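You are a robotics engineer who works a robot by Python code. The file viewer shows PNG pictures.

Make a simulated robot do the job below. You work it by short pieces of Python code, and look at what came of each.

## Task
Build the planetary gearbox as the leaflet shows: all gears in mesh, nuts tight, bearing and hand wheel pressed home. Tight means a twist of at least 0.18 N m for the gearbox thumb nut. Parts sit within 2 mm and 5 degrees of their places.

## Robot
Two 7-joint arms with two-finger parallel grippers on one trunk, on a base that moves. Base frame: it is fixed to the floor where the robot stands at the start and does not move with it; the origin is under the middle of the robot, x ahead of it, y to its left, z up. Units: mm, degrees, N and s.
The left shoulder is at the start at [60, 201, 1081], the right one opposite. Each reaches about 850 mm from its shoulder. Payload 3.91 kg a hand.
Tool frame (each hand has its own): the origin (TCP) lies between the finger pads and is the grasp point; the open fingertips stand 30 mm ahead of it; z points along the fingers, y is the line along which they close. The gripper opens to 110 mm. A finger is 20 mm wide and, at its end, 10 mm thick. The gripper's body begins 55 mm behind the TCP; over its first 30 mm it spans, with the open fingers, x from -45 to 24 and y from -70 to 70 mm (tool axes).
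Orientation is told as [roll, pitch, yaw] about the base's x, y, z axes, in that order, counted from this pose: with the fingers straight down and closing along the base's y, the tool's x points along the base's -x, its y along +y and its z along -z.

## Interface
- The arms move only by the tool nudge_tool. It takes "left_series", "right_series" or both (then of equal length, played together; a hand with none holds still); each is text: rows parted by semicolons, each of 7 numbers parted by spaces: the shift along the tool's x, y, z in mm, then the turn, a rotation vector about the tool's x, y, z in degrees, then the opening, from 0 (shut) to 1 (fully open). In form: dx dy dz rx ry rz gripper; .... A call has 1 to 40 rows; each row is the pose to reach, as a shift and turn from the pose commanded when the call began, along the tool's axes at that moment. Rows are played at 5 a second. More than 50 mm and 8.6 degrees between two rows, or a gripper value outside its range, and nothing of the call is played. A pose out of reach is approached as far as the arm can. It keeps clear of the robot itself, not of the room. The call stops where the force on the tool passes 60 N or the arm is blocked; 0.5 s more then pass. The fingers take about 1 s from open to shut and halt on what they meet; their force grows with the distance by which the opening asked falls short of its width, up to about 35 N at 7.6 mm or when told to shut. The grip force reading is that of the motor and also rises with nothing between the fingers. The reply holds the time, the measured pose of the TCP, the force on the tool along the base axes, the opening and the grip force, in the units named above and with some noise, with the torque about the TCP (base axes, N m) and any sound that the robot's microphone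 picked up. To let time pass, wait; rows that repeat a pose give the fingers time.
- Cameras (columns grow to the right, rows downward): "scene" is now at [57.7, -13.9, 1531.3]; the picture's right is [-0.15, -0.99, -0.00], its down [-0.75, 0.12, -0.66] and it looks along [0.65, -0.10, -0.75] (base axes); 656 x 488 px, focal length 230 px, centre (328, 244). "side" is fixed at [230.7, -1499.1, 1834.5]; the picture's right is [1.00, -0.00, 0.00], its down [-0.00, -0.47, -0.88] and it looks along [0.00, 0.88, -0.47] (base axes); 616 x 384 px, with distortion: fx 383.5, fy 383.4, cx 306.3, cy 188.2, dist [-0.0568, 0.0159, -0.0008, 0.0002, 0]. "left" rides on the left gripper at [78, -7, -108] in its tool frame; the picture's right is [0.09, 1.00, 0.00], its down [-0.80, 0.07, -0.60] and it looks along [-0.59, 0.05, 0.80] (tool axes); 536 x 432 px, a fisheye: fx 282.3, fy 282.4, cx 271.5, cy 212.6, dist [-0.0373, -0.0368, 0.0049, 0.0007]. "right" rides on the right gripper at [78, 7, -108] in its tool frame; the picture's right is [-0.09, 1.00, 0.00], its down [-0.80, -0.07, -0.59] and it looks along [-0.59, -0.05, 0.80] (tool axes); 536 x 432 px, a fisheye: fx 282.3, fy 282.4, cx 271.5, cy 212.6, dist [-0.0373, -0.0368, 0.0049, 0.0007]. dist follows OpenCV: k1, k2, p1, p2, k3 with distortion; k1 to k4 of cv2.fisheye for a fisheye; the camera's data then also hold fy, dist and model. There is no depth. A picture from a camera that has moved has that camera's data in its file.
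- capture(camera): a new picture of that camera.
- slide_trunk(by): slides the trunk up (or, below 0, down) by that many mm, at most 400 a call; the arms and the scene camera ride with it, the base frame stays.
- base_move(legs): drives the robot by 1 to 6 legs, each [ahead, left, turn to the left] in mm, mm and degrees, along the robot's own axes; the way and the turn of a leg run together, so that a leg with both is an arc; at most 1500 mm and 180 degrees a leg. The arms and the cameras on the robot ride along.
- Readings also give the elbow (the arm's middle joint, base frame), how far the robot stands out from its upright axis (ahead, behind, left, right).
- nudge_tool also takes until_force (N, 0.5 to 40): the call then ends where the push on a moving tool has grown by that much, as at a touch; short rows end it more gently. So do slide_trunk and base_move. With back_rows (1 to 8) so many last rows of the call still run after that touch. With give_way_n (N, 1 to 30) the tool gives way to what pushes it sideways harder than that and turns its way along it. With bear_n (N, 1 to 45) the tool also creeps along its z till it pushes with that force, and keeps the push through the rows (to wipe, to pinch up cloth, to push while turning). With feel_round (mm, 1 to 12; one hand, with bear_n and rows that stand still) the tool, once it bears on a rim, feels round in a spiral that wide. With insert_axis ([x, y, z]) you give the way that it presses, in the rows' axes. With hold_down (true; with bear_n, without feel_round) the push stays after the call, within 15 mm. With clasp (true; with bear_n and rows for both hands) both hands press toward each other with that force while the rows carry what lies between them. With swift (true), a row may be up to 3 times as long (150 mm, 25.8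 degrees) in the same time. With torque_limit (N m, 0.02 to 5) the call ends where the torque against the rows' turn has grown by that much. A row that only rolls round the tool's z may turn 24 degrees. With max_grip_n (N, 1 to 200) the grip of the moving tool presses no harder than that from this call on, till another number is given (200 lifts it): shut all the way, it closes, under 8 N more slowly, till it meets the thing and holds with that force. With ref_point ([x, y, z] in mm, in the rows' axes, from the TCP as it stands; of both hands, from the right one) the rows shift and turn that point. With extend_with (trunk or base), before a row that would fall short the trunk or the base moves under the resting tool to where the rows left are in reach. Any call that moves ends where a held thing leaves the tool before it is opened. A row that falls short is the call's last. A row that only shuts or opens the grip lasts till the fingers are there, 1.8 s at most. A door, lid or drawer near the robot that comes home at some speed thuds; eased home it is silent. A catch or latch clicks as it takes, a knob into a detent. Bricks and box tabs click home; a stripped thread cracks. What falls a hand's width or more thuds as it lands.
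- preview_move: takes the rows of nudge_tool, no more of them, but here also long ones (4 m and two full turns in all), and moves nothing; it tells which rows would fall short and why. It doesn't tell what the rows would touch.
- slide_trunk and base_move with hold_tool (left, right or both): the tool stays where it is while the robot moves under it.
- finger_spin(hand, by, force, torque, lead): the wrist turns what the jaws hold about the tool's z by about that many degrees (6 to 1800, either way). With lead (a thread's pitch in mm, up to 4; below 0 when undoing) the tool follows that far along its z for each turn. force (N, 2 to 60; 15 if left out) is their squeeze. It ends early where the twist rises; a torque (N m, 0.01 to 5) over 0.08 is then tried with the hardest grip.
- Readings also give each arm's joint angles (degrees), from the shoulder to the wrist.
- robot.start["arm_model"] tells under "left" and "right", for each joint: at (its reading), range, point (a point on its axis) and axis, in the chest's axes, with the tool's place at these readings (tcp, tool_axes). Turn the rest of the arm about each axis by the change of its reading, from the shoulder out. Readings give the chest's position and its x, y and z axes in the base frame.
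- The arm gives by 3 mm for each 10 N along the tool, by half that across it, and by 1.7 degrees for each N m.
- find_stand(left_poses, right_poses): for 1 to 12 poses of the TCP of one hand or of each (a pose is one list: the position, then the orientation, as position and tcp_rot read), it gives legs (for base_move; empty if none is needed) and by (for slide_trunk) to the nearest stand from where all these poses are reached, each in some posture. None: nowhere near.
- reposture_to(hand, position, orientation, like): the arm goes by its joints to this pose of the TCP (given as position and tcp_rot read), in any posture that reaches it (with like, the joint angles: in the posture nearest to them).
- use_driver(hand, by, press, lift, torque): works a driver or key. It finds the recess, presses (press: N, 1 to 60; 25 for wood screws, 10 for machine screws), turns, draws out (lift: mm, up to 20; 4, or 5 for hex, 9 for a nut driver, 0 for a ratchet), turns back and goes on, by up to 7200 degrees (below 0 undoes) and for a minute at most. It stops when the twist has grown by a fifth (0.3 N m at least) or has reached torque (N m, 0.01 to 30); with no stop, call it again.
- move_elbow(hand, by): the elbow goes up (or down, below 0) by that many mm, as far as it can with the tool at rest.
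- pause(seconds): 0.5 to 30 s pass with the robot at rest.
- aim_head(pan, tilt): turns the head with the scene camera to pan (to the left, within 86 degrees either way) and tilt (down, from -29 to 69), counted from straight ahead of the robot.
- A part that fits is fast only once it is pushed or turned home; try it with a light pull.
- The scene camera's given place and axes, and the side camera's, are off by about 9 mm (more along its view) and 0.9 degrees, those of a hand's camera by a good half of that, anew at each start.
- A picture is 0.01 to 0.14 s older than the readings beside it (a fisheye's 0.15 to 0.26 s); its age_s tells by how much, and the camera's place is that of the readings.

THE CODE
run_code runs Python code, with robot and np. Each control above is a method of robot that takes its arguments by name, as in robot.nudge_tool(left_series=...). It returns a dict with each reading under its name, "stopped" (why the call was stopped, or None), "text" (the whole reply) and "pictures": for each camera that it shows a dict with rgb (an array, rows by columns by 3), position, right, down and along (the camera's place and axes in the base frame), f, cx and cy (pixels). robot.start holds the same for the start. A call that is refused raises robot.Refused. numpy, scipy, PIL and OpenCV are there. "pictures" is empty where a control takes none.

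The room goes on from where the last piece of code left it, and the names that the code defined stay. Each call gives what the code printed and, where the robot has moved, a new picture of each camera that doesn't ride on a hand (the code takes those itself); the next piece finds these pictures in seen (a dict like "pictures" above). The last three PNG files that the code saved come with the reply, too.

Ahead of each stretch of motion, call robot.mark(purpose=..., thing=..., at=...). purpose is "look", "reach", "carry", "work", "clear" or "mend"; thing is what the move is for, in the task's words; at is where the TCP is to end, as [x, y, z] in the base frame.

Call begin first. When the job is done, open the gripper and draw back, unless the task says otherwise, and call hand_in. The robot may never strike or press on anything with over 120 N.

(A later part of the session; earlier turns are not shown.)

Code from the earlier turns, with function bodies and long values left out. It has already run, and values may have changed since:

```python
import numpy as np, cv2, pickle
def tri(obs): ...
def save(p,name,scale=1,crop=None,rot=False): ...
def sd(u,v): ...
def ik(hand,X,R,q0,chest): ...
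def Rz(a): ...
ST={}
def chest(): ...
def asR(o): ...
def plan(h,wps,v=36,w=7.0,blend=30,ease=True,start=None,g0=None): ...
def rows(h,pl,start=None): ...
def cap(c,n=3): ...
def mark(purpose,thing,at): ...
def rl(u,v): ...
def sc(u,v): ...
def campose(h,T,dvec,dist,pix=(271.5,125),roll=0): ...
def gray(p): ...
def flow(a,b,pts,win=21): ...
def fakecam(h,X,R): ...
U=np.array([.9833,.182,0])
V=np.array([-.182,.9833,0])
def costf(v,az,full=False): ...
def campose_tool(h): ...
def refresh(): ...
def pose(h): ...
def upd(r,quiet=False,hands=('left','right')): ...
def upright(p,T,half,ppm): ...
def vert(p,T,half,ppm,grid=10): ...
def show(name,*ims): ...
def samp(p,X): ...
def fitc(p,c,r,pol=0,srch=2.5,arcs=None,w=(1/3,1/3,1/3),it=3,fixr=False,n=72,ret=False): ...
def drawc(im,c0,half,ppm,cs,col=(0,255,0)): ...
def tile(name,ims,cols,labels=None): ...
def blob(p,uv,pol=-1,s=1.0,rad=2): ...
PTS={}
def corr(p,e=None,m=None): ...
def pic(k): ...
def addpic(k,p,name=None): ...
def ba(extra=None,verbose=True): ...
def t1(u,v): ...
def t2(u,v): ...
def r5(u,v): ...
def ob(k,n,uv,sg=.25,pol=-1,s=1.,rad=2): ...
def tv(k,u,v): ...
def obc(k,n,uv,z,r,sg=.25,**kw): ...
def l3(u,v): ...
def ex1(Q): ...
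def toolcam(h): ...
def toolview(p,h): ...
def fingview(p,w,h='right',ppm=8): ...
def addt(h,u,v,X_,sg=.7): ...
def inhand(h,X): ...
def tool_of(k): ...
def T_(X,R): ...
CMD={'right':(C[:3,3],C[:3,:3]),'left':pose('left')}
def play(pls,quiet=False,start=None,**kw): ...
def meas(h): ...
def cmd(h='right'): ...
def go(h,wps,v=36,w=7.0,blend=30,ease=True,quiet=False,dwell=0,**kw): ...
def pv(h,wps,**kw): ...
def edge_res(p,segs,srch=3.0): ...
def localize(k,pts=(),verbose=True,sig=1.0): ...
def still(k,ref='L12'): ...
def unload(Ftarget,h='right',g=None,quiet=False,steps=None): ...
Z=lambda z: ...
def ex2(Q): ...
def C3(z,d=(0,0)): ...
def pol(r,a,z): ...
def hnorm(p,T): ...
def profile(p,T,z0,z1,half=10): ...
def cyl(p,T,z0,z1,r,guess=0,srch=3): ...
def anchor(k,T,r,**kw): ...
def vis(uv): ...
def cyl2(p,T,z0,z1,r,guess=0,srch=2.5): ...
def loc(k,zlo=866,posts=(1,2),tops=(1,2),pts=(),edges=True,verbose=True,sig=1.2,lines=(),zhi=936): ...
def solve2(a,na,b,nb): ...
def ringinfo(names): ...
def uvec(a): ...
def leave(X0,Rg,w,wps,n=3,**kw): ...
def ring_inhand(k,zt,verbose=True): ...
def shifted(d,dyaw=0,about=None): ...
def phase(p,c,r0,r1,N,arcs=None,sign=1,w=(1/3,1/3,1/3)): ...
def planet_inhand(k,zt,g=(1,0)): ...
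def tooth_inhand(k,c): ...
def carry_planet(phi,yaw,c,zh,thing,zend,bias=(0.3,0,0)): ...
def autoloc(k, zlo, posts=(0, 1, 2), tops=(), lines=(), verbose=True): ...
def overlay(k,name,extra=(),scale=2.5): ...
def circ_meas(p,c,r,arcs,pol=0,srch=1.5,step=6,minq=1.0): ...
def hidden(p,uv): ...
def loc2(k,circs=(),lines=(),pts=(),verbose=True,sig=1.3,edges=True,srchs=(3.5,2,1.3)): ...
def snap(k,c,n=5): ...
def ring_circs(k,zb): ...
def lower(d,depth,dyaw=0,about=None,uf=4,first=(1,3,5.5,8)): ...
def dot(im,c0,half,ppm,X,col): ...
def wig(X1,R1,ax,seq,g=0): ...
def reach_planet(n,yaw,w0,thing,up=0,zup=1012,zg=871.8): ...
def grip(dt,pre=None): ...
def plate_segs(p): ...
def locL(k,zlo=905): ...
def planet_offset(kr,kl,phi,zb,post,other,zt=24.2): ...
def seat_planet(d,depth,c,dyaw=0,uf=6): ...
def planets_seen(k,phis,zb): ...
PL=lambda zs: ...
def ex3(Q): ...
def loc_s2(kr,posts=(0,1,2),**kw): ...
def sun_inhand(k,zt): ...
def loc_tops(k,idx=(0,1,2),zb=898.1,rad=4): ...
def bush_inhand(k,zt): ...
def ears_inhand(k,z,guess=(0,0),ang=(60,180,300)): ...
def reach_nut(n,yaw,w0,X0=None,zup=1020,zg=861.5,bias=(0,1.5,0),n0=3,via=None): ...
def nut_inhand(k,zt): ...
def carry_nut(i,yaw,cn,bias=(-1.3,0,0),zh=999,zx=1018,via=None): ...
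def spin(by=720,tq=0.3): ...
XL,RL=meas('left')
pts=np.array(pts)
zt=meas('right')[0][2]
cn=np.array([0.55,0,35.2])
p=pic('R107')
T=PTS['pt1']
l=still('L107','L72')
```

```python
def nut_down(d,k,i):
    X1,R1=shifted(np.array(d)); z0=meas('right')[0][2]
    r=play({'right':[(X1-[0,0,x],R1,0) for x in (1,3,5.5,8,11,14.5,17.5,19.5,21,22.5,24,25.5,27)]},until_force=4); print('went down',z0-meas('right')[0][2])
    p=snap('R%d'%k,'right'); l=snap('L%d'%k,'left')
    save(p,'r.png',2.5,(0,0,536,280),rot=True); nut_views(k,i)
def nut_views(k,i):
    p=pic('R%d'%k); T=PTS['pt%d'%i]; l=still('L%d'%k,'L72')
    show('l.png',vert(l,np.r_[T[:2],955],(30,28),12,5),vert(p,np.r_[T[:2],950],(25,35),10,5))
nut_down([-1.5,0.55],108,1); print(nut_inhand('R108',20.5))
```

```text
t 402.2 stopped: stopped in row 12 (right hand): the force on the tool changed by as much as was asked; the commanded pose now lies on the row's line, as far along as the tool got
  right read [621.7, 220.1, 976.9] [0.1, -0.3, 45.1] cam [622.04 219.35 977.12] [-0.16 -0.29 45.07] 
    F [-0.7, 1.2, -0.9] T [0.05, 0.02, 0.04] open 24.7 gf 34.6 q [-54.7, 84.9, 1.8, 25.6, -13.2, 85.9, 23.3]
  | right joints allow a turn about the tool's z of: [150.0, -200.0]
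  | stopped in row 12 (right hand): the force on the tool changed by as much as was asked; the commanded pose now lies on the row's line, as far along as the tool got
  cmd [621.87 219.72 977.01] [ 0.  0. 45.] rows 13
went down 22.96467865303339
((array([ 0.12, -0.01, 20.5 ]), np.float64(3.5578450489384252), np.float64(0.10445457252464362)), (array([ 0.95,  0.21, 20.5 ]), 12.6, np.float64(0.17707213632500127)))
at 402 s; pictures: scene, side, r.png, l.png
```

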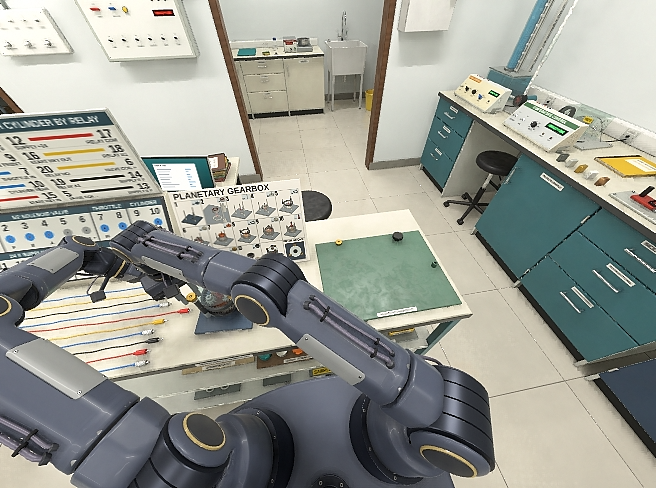

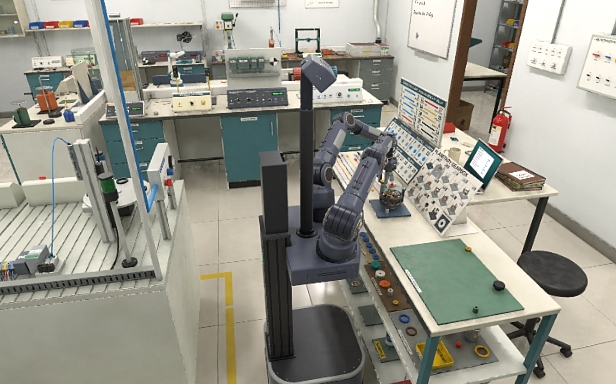

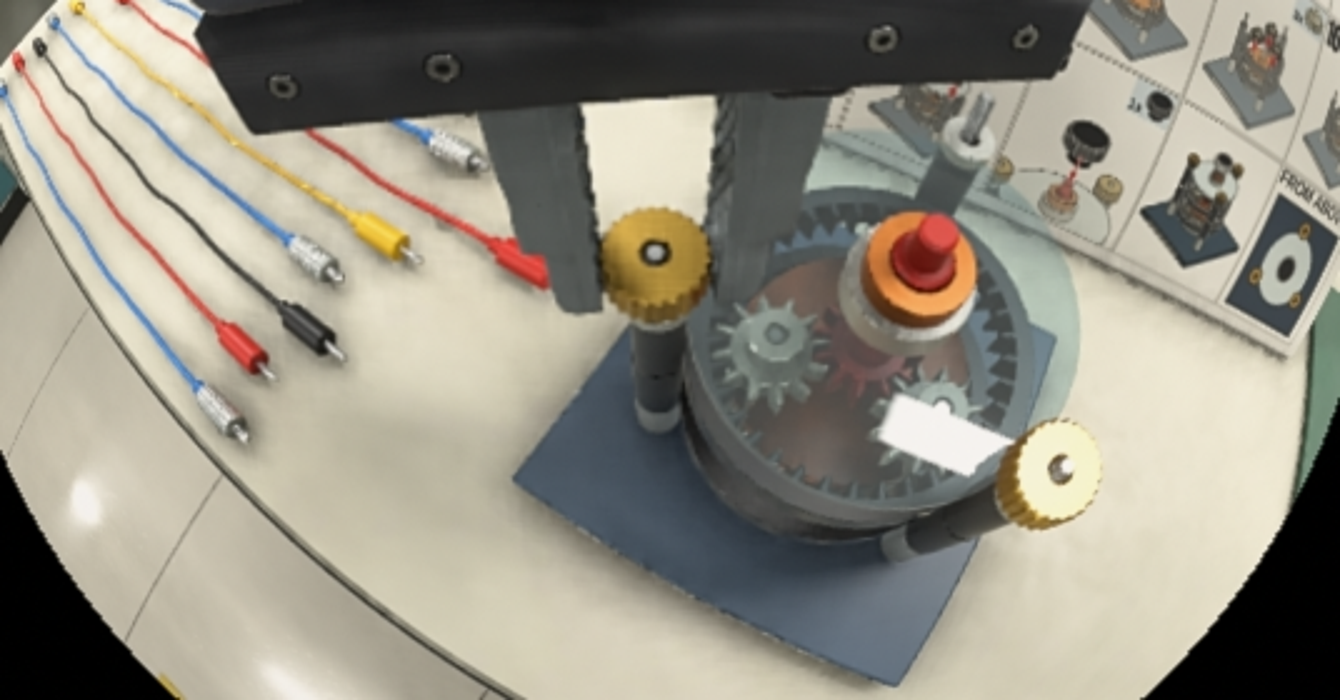

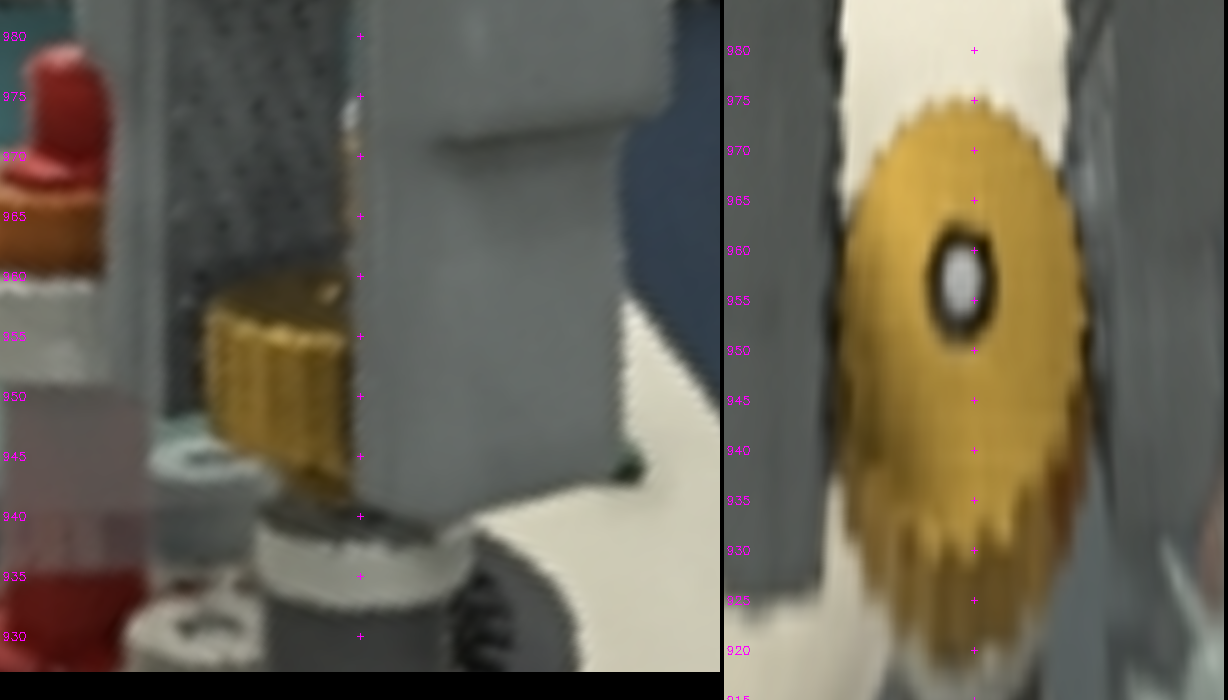

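```python
mark('work','thumb nut',meas('right')[0]-[0,0,3.4])
r=spin(1800)
p=snap('R109','right'); l=snap('L109','left')
save(p,'r.png',2.5,(0,0,536,280),rot=True); nut_views(109,1)
```

```text
{'stopped': None, 'time_s': 460.9, 'right_position': [620.4, 219.3, 973.8], 'right_tcp_rot': [0.3, 0.2, -85.7], 'right_force': [-0.4, -0.4, 0.4], 'right_mean force': [0.05, -0.27, -0.24], 'right_torque': [0.0, -0.04, 0.02], 'right_opening': 38.8, 'right_grasp_force': 0.0, 'right_joint angles': [-58.7, 85.3, -16.2, 26.2, 4.8, 85.1, 150.0], 'right_elbow': [482.4, -67.8, 1205.1], 'fingers rolled': 1030.0, 'strokes': 7}
, tilt: [-8.8, 48.9]
fingers rolled: 1030.0
strokes: 7
at 461 s; pictures: scene, side, r.png, l.png
```

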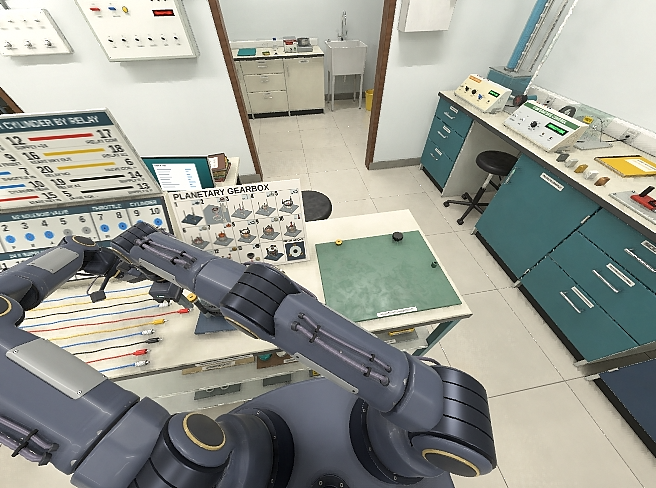

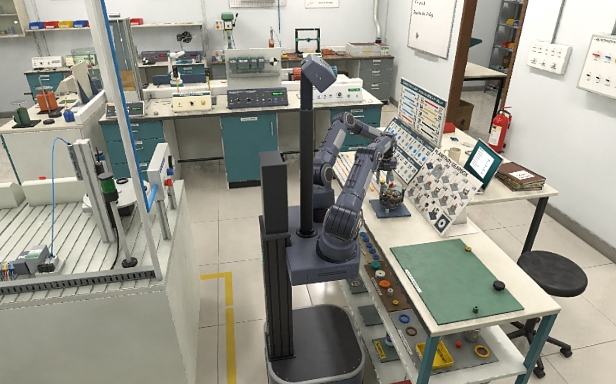

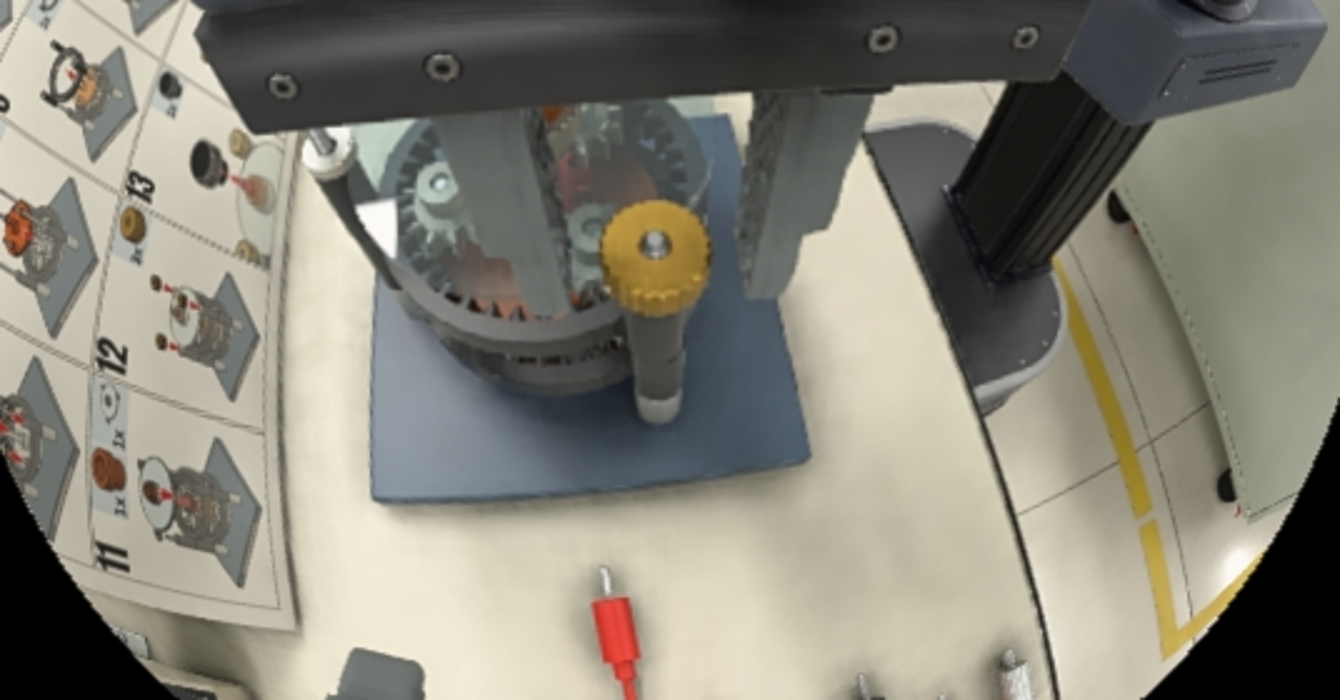

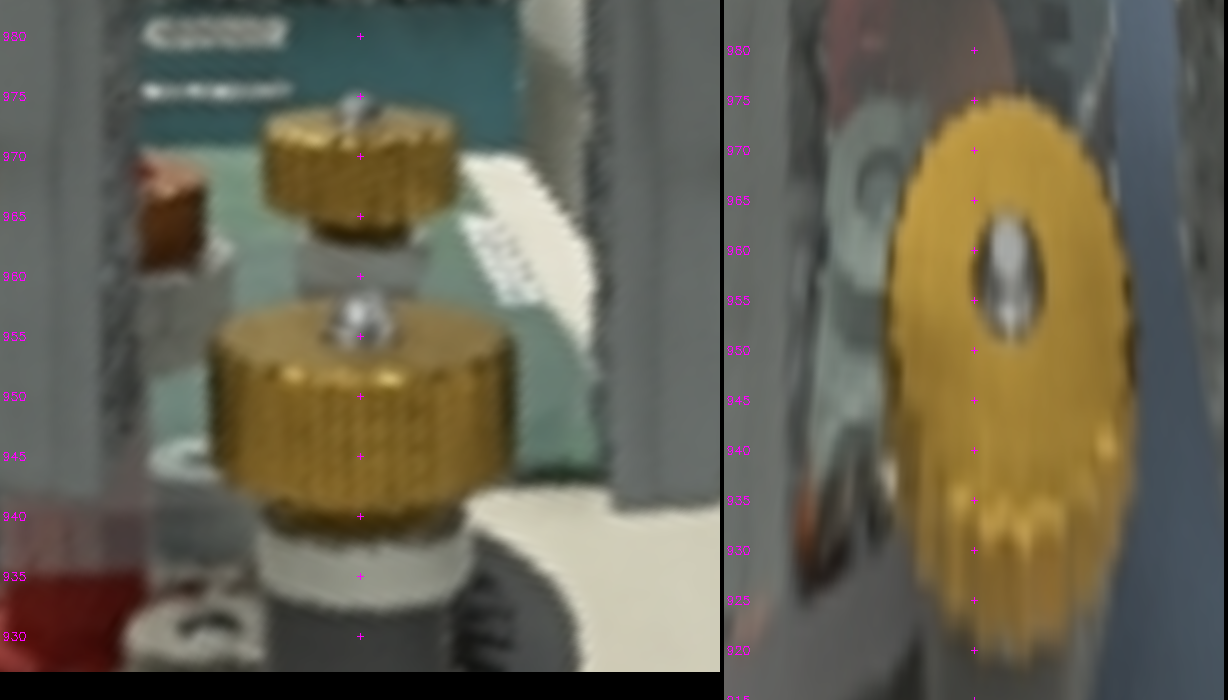

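```python
mark('work','thumb nut',meas('right')[0]-[0,0,.3])
r=spin(720)
p=snap('R110','right'); l=snap('L110','left')
save(p,'r.png',2.5,(0,0,536,280),rot=True); nut_views(110,1)
```

```text
{'stopped': 'the twist at the wrist rose to the torque asked for', 'time_s': 508.0, 'right_position': [620.5, 219.1, 973.5], 'right_tcp_rot': [0.2, -0.1, -52.5], 'right_force': [-0.4, -0.2, -0.7], 'right_mean force': [0.0, -0.49, -0.16], 'right_torque': [0.02, 0.01, -0.01], 'right_opening': 39.8, 'right_grasp_force': 0.1, 'right_joint angles': [-58.1, 85.4, -13.6, 25.9, 2.0, 85.3, 117.5], 'right_elbow': [487.5, -63.8, 1204.6], 'fingers rolled': 501.0, 'strokes': 5}
, tilt: [-8.8, 48.9]
fingers rolled: 501.0
strokes: 5
stopped: the twist at the wrist rose to the torque asked for
at 508 s; pictures: scene, side, r.png, l.png
```

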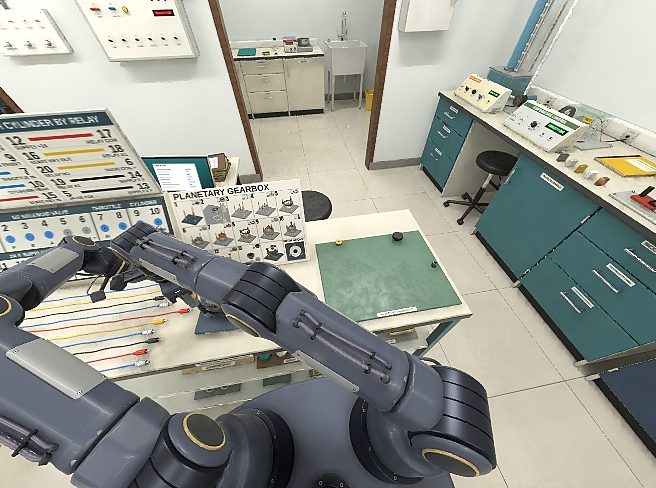

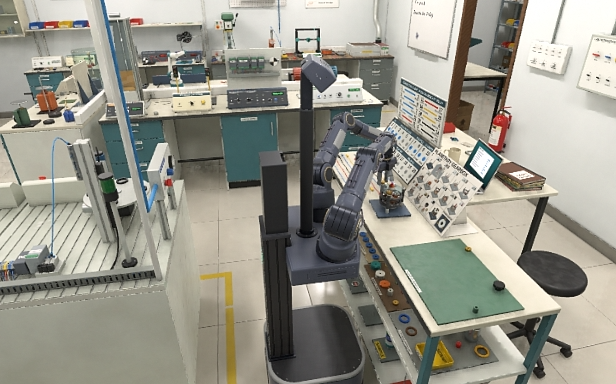

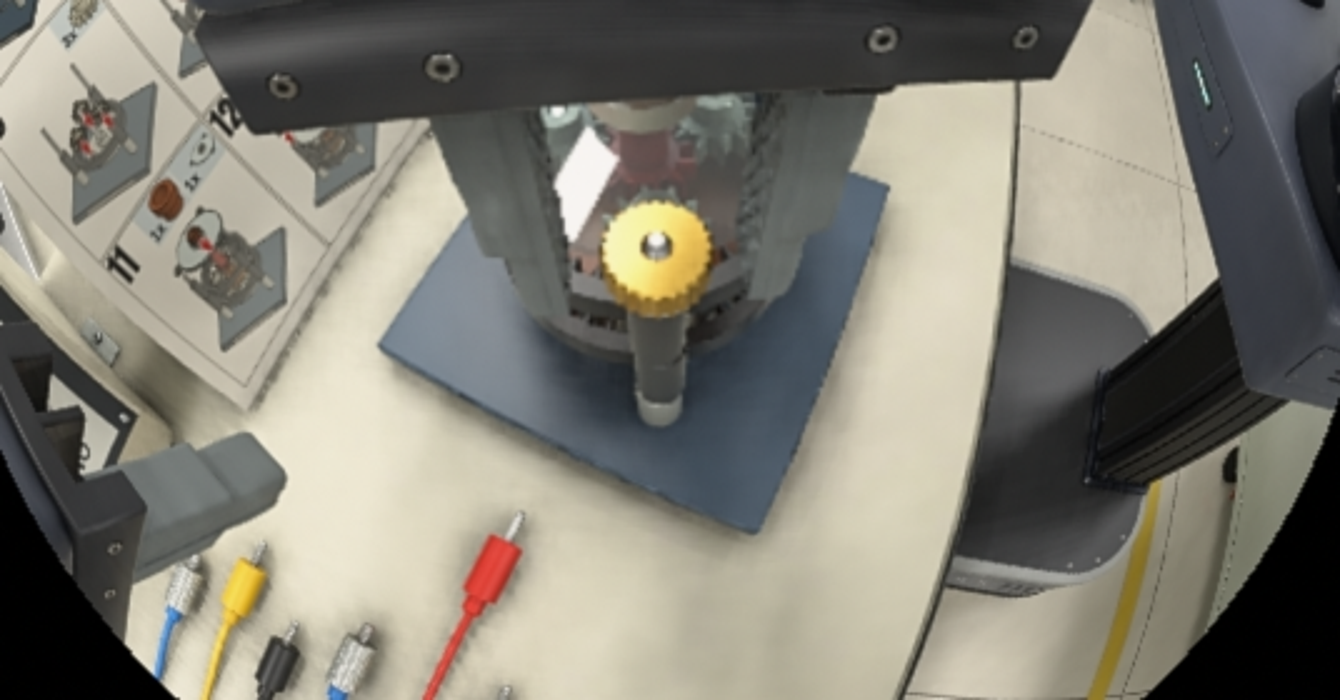

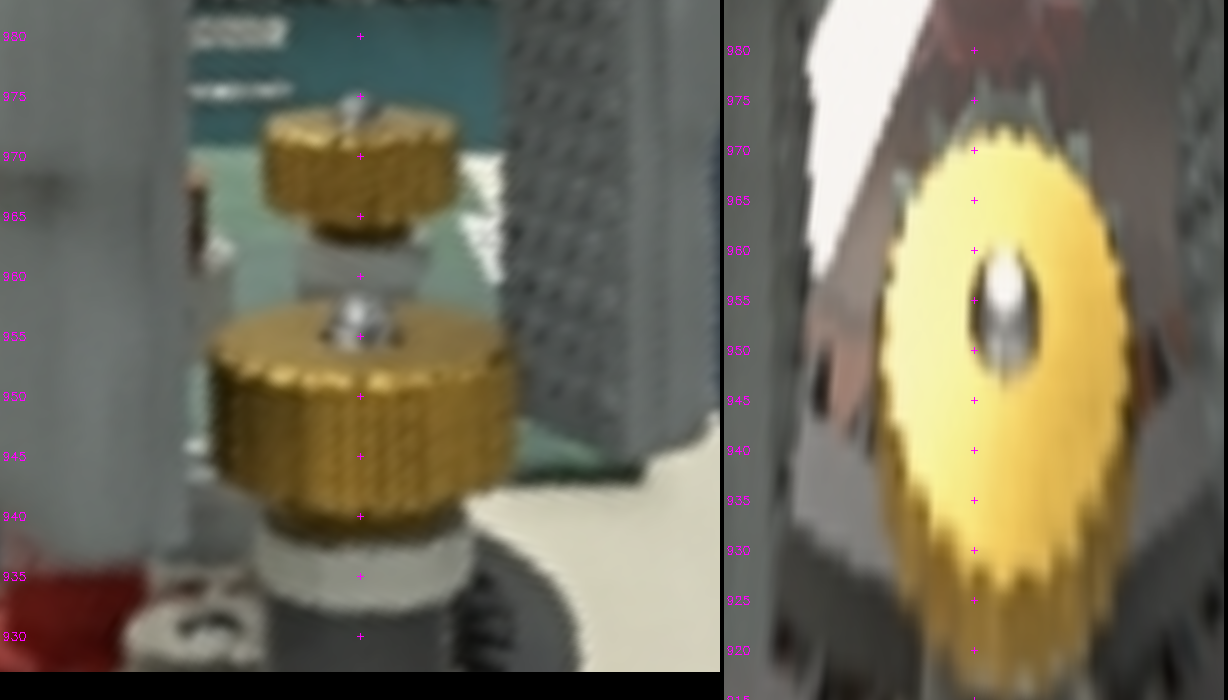

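```python
Xc=tri([(pic('S80'),np.array([299.0,179.0])),(pic('D80'),np.array([483.0,182.3]))])[0]; print('leaflet top right',Xc,Xc@U,Xc@V)
CMD['right']=meas('right')
via=(800*U-250*V+[0,0,1005],asR(0),42)
r=reach_nut('nut3',10,ST['right_opening'],n0=0,bias=(0,-0.5,0),zg=862,via=via)
p=snap('R111','right'); l=snap('L111','left')
save(p,'r.png',2.5,(0,0,536,280),rot=True)
zt=meas('right')[0][2]; print(zt,nut_inhand('R111',zt-841.45))
l=still('L111','L72'); show('l.png',vert(l,C3(940),(85,45),7))
```

```text
leaflet top right [ 995.7   -56.8  1082.51] 968.7341231550582 -237.06581583554757
t 512.5 stopped: None
  right read [930.0, -192.1, 861.4] [0.0, -0.4, 9.6] cam [ 929.48 -192.77  860.56] [-0.03 -0.48  9.62] 
    F [0.0, 0.3, -0.1] T [0.01, -0.03, 0.0] open 41.7 gf 0.0 q [-7.6, 69.4, -7.7, 49.7, -14.2, 62.9, 12.3]
  | left_mean force: [-0.15, -0.08, -0.17]
  | right_mean force: [-0.03, 0.1, -0.01]
  | right joints allow a turn about the tool's z of: [180.0, -200.0]
  cmd [ 929.67 -192.61  862.  ] [ 0.  0. 10.] rows 20
860.9819237668255 ((array([ 1.67, -1.01, 19.53]), np.float64(3.3971040927330067), np.float64(0.10668606052792828)), (array([ 2.25, -1.2 , 19.53]), 12.6, np.float64(0.11259256770406267)))
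at 513 s; pictures: scene, side, r.png, l.png
```

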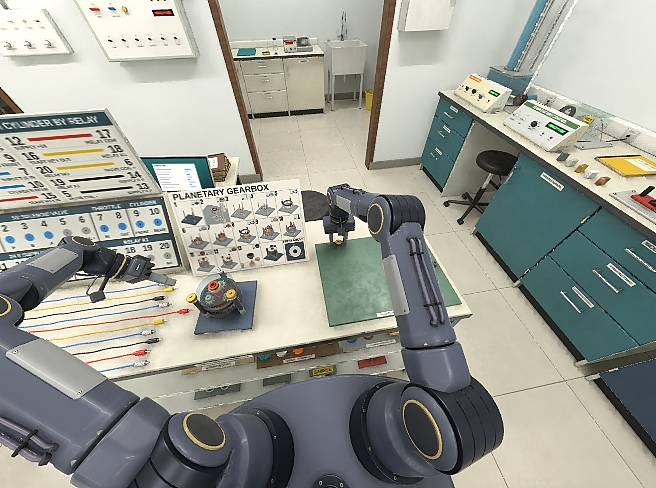

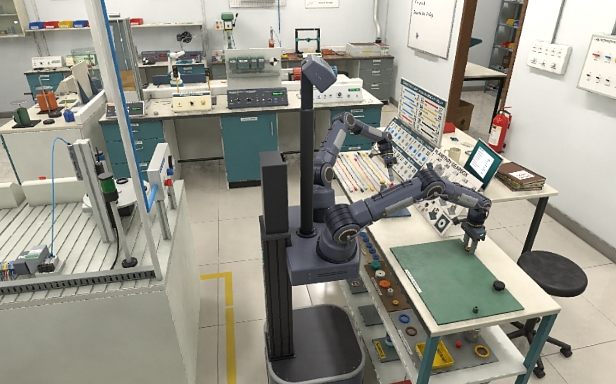

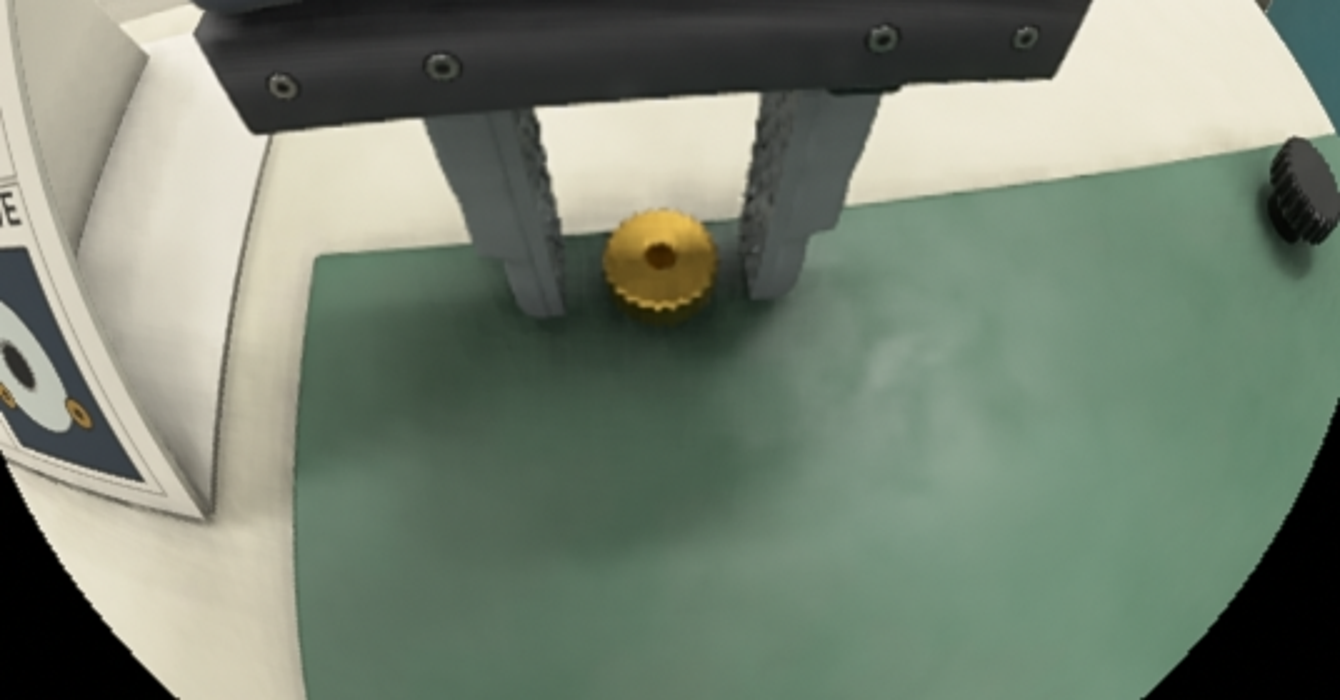

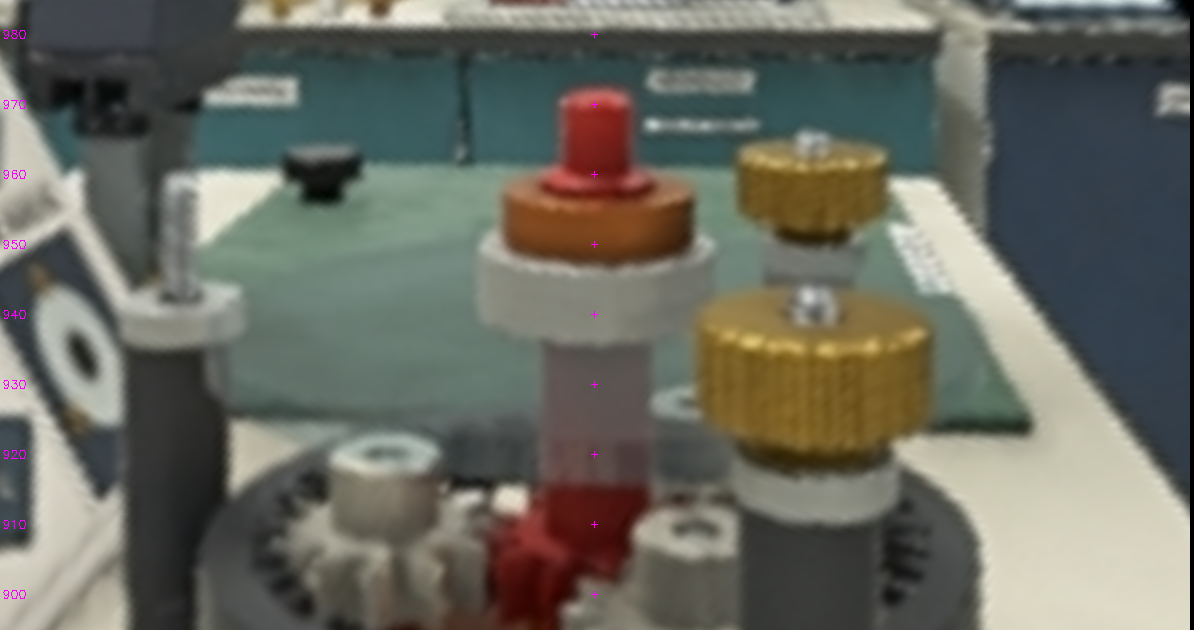

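```python
r=grip([1.8,-1.1,-0.3])
p=snap('R112','right')
save(p,'r.png',2.5,(0,0,536,280),rot=True)
zt=meas('right')[0][2]; print(zt,nut_inhand('R112',zt-841.45))
T=PTS['pt0']
for zz in (1016,1005):
    pv('right',[(cmd()[0]+[0,0,80],asR(10),None),(790*U-270*V+[0,0,985],asR(25),None),(np.r_[T[:2],zz]+[15,-60,0],asR(40),None),(np.r_[T[:2],zz],asR(40),None),(np.r_[T[:2],975],asR(40),None)],v=40,blend=15)
```

```text
t 513.8 stopped: None
  right read [929.0, -192.3, 861.8] [0.1, -0.3, 9.6] cam [ 928.44 -192.37  862.33] [-0.32 -0.36  9.67] 
    F [0.4, -0.7, -1.1] T [-0.03, -0.01, 0.0] open 24.8 gf 35.3 q [-7.7, 69.0, -7.8, 50.4, -14.3, 62.7, 12.3]
  | left_mean force: [0.08, -0.18, -0.29]
  | right_mean force: [-0.4, 0.18, -0.08]
  | right joints allow a turn about the tool's z of: [180.0, -200.0]
  cmd [ 928.09 -194.01  862.3 ] [ 0.  0. 10.] rows 3
862.0668812562508 ((array([-0.12, -0.05, 20.62]), np.float64(3.507176714662528), np.float64(0.14917953889844732)), (array([ 0.64,  0.05, 20.62]), 12.6, np.float64(0.1466581604161747)))
every row is in reach
every row is in reach
at 514 s; pictures: scene, side, r.png
```

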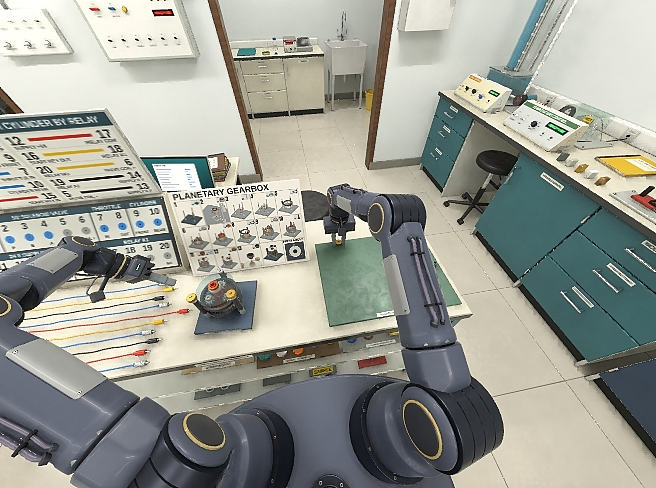

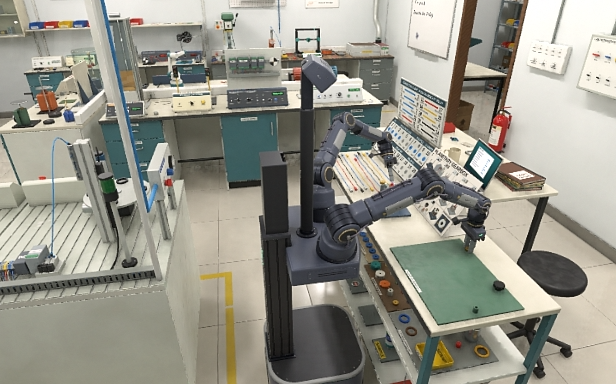

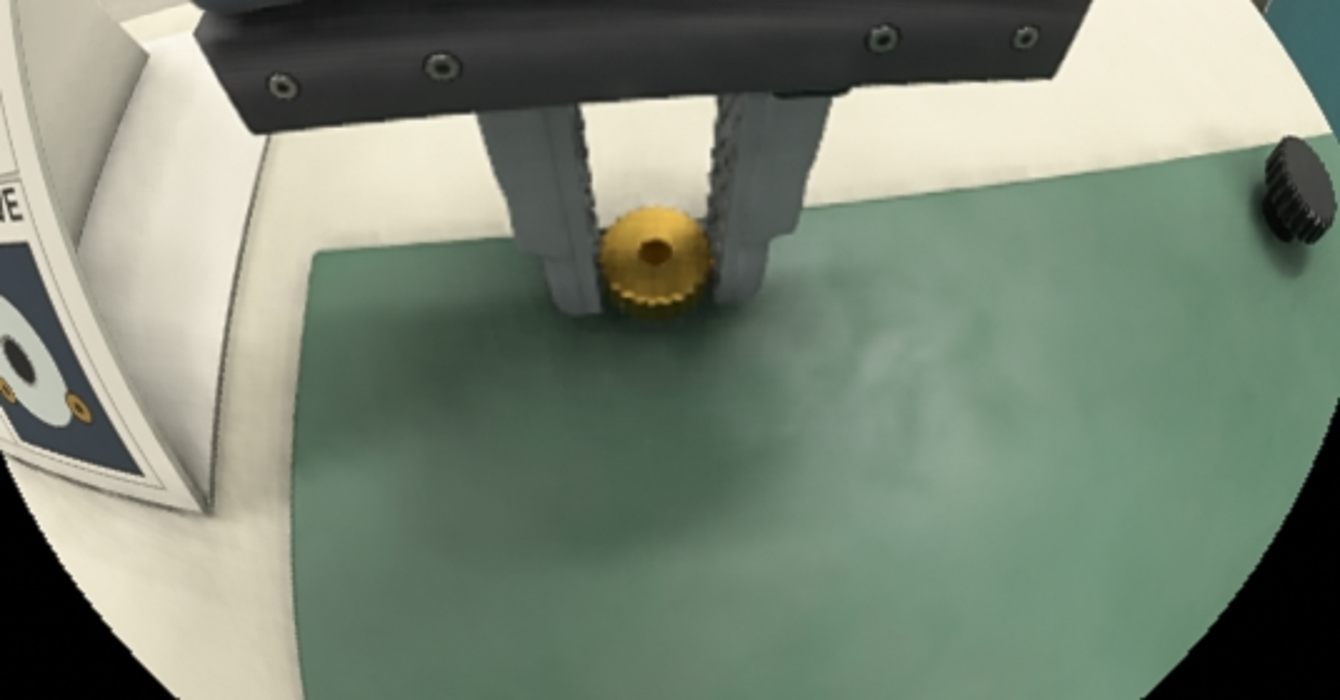

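```python
cn=np.array([0.2,0,35.3]); X1,Rg=cmd(); Rk=asR(40); Xk=np.r_[PTS['pt0'][:2],0]-Rk@[cn[0],cn[1],0]+[-1.2,0.8,0]
mark('carry','thumb nut',Xk+[0,0,978])
pl=[(X1+[0,0,10],Rg,0)]+plan('right',[(X1-15*U+[0,0,70],Rg,None),(790*U-265*V+[0,0,990],asR(22),None),(Xk+[12,-65,1010],Rk,None),(Xk+[0,0,1009],Rk,None),(Xk+[0,0,999.5],Rk,None)],v=38,blend=20,start=(X1+[0,0,10],Rg))
pl+=[pl[-1]]*3
r=play({'right':pl})
p=snap('R113','right'); l=snap('L113','left')
save(p,'r.png',2.5,(0,0,536,280),rot=True)
p=pic('R113'); T=PTS['pt0']; l=still('L113','L72')
show('l.png',vert(l,np.r_[T[:2],962],(30,28),12,5),vert(p,np.r_[T[:2],950],(25,35),10,5))
print(nut_inhand('R113',20.6),hnorm(p,T)[0],hnorm(l,T)[0],ST['chest position'])
```

```text
t 518.7 stopped: None
  right read [721.6, 176.8, 1001.1] [0.1, -0.2, 39.7] cam [721.4  176.04 999.4 ] [-0.14 -0.28 39.76] 
    F [-0.9, 0.5, -0.3] T [0.0, -0.03, 0.0] open 24.8 gf 34.9 q [-46.0, 91.0, 2.4, 5.1, -16.3, 98.0, 16.6]
  | left_mean force: [-0.06, 0.24, 0.19]
  | right_mean force: [0.11, 0.33, -0.68]
  | right joints allow a turn about the tool's z of: [150.0, -190.0]
  cmd [720.15 177.23 999.5 ] [ 0.  0. 40.] rows 19
((array([-0.25,  0.03, 20.6 ]), np.float64(3.569244834082397), np.float64(0.1623140755953511)), (array([ 0.7 , -0.04, 20.6 ]), 12.6, np.float64(0.13793337119419308))) [ 0.58 -0.81  0.  ] [-0.88 -0.47  0.  ] [265.6, -162.9, 1082.9]
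at 519 s; pictures: scene, side, r.png, l.png
```

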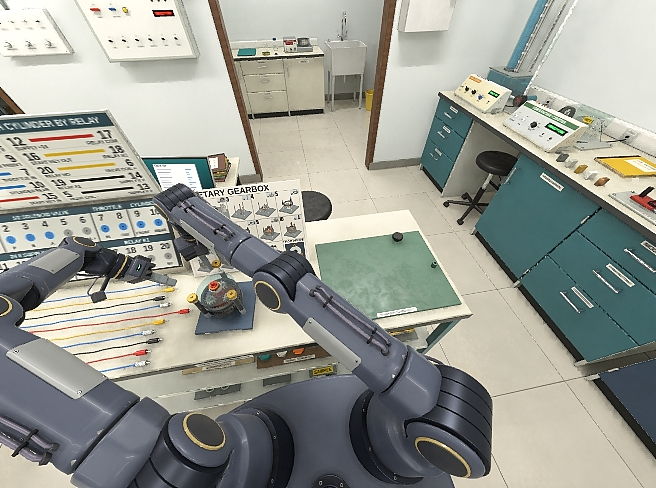

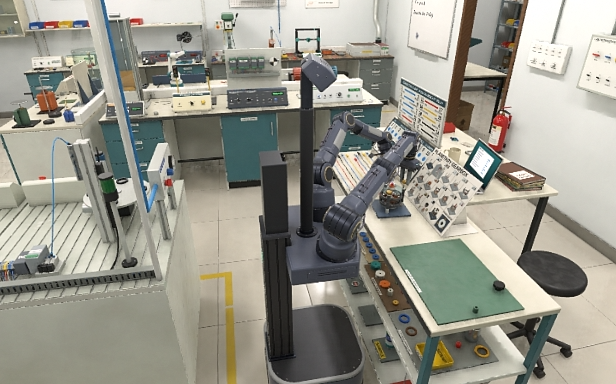

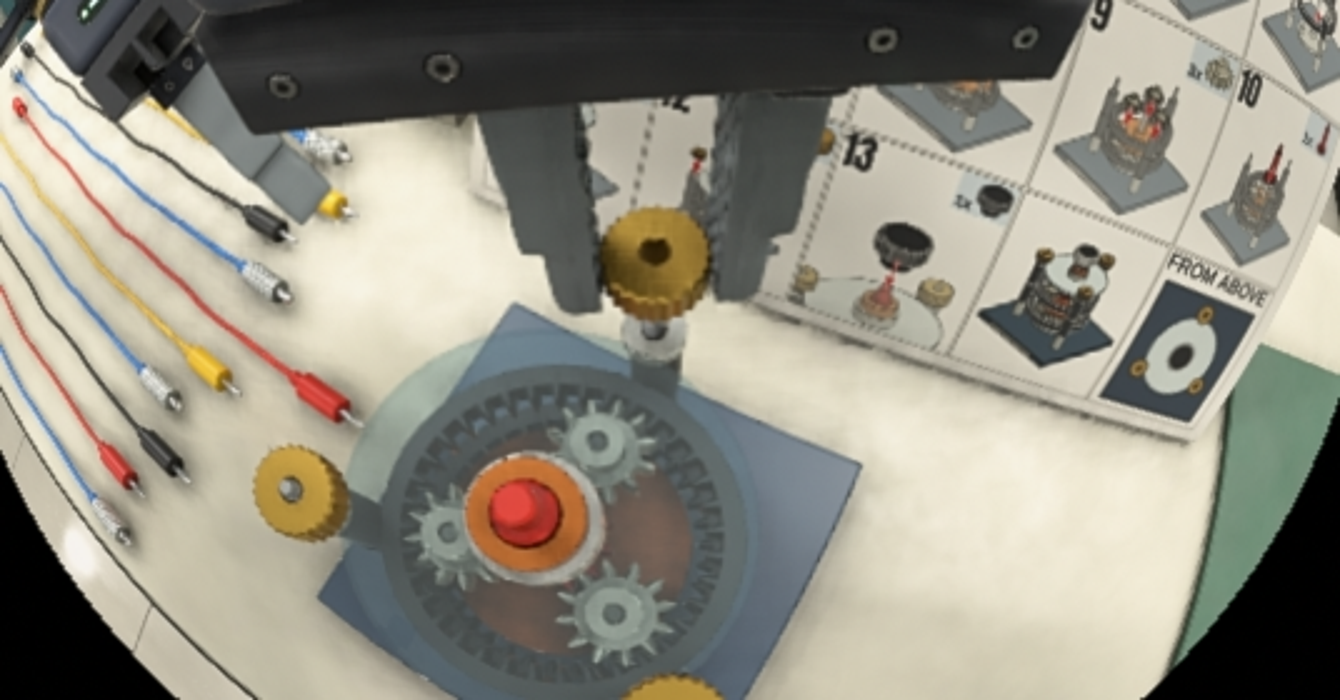

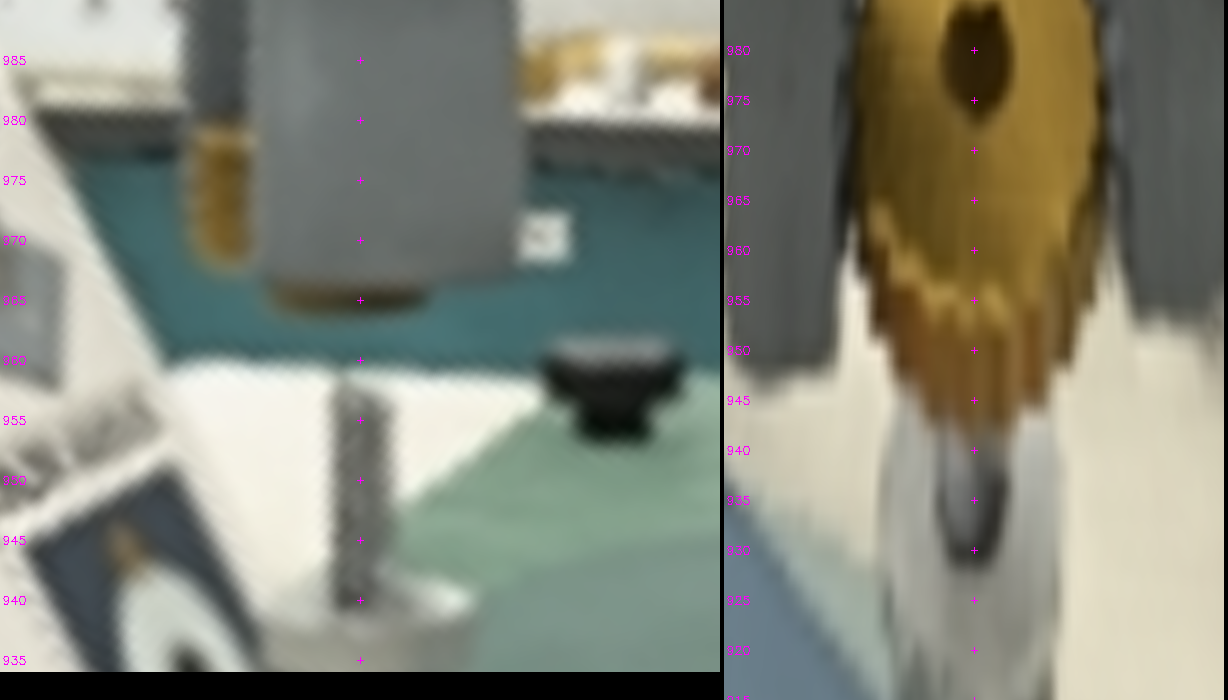

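```python
nut_down([-1.45,-0.05],114,0); print(nut_inhand('R114',20.6))
```

```text
t 520.5 stopped: stopped in row 6 (right hand): the force on the tool changed by as much as was asked; the commanded pose now lies on the row's line, as far along as the tool got
  right read [718.3, 177.0, 991.7] [0.1, -0.2, 39.7] cam [718.2  176.34 991.31] [-0.13 -0.29 39.91] 
    F [0.1, 0.8, 0.7] T [0.02, -0.02, 0.0] open 24.8 gf 35.1 q [-46.0, 88.9, 1.7, 10.8, -15.5, 94.5, 17.6]
  | right joints allow a turn about the tool's z of: [150.0, -190.0]
  | stopped in row 6 (right hand): the force on the tool changed by as much as was asked; the commanded pose now lies on the row's line, as far along as the tool got
  cmd [718.25 176.67 991.51] [ 0.  0. 40.] rows 13
went down 8.741620049395124
((array([-0.27,  0.05, 20.6 ]), np.float64(3.55681128766063), np.float64(0.15534734036961048)), (array([ 0.6 , -0.11, 20.6 ]), 12.6, np.float64(0.1301522468747814)))
at 520 s; pictures: scene, side, r.png, l.png
```

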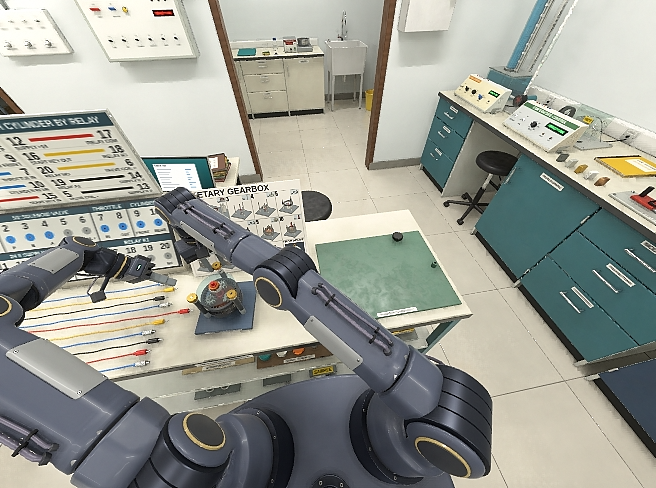

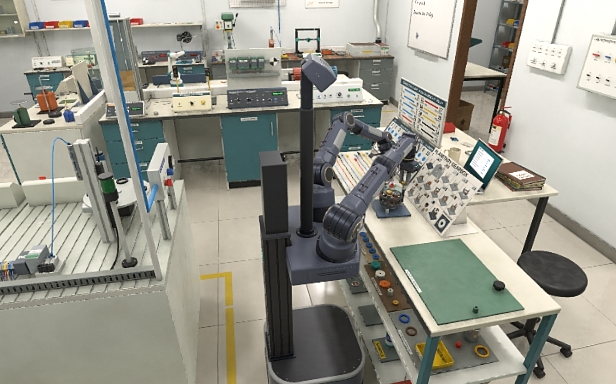

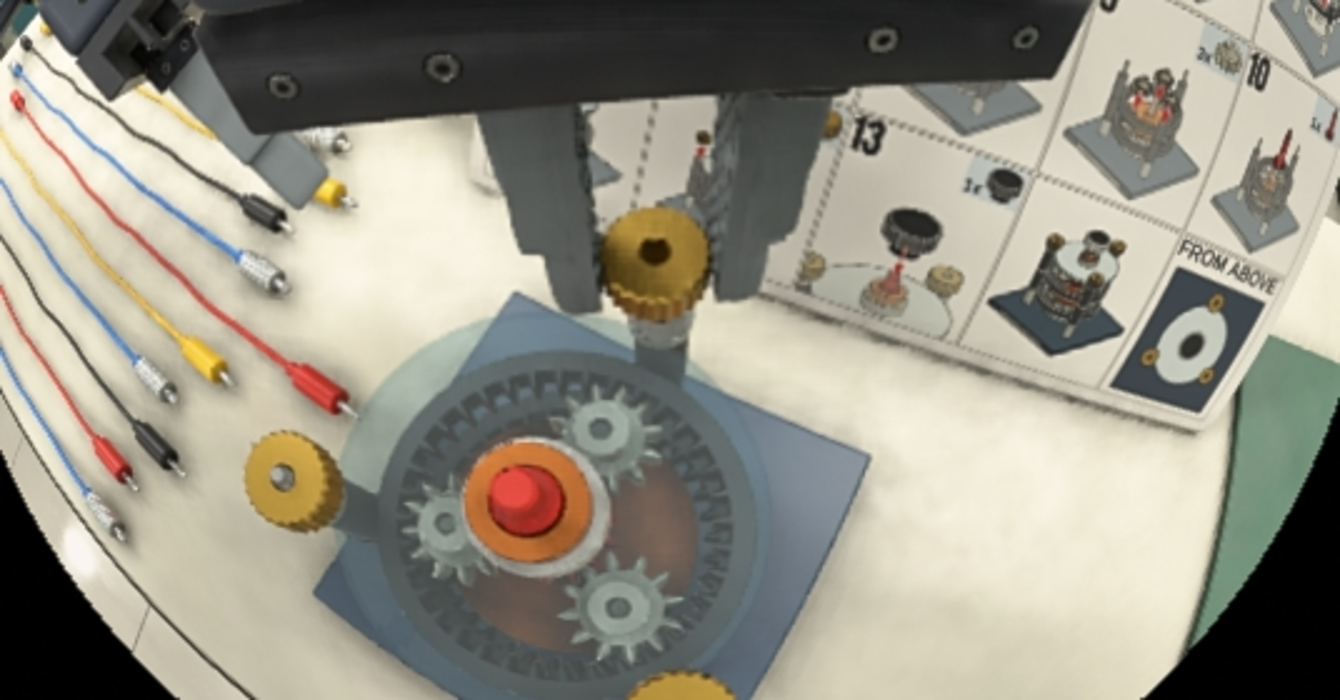

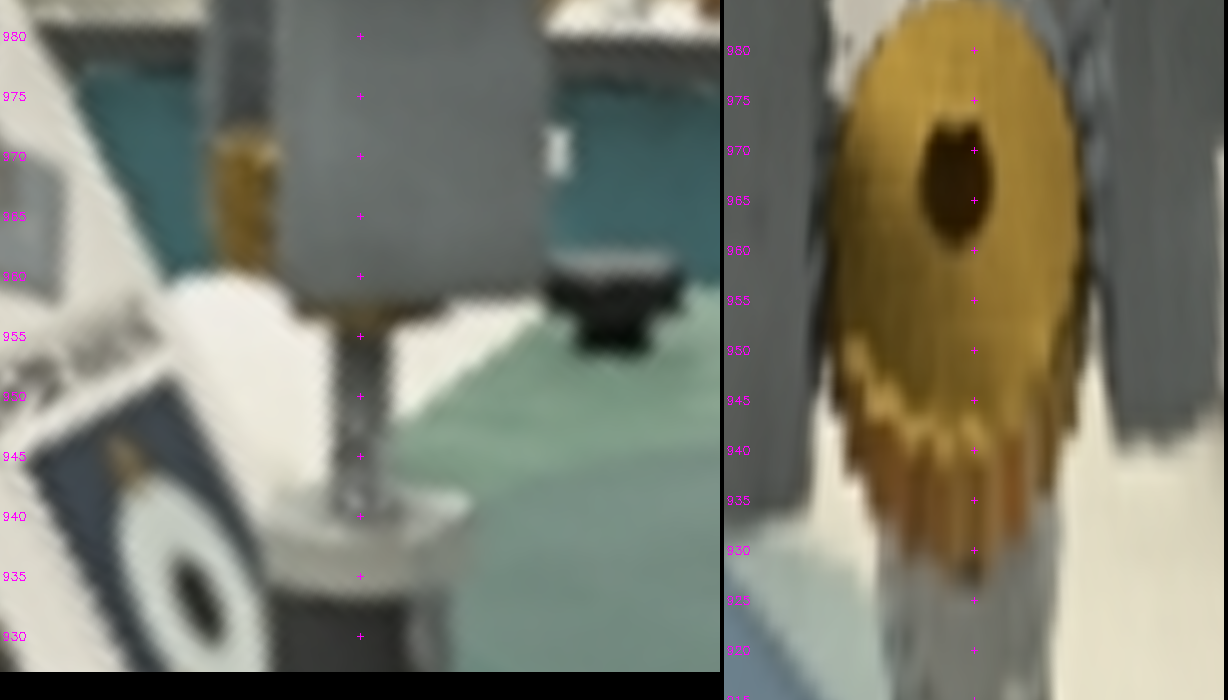

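```python
X1,R1=shifted(np.array([1.1,-0.55])); z0=meas('right')[0][2]
r=play({'right':[(X1-[0,0,x],R1,0) for x in (0,1,2.5,5,8,10.5,12.5,14,15.5,17,18.5)]},until_force=4); print('went down',z0-meas('right')[0][2])
p=snap('R115','right'); l=snap('L115','left')
save(p,'r.png',2.5,(0,0,536,280),rot=True); nut_views(115,0)
```

```text
t 522.9 stopped: stopped in row 10 (right hand): the force on the tool changed by as much as was asked; the commanded pose now lies on the row's line, as far along as the tool got
  right read [720.4, 177.7, 979.2] [0.1, -0.2, 39.7] cam [720.19 177.02 978.32] [-0.13 -0.15 39.78] 
    F [-2.3, 0.4, -0.7] T [-0.03, 0.03, 0.02] open 24.8 gf 35.3 q [-45.5, 88.9, 1.7, 13.2, -15.5, 92.2, 17.8]
  | right joints allow a turn about the tool's z of: [150.0, -190.0]
  | stopped in row 10 (right hand): the force on the tool changed by as much as was asked; the commanded pose now lies on the row's line, as far along as the tool got
  cmd [720.3  177.36 978.76] [ 0.  0. 40.] rows 11
went down 12.746876908501463
at 523 s; pictures: scene, side, r.png, l.png
```

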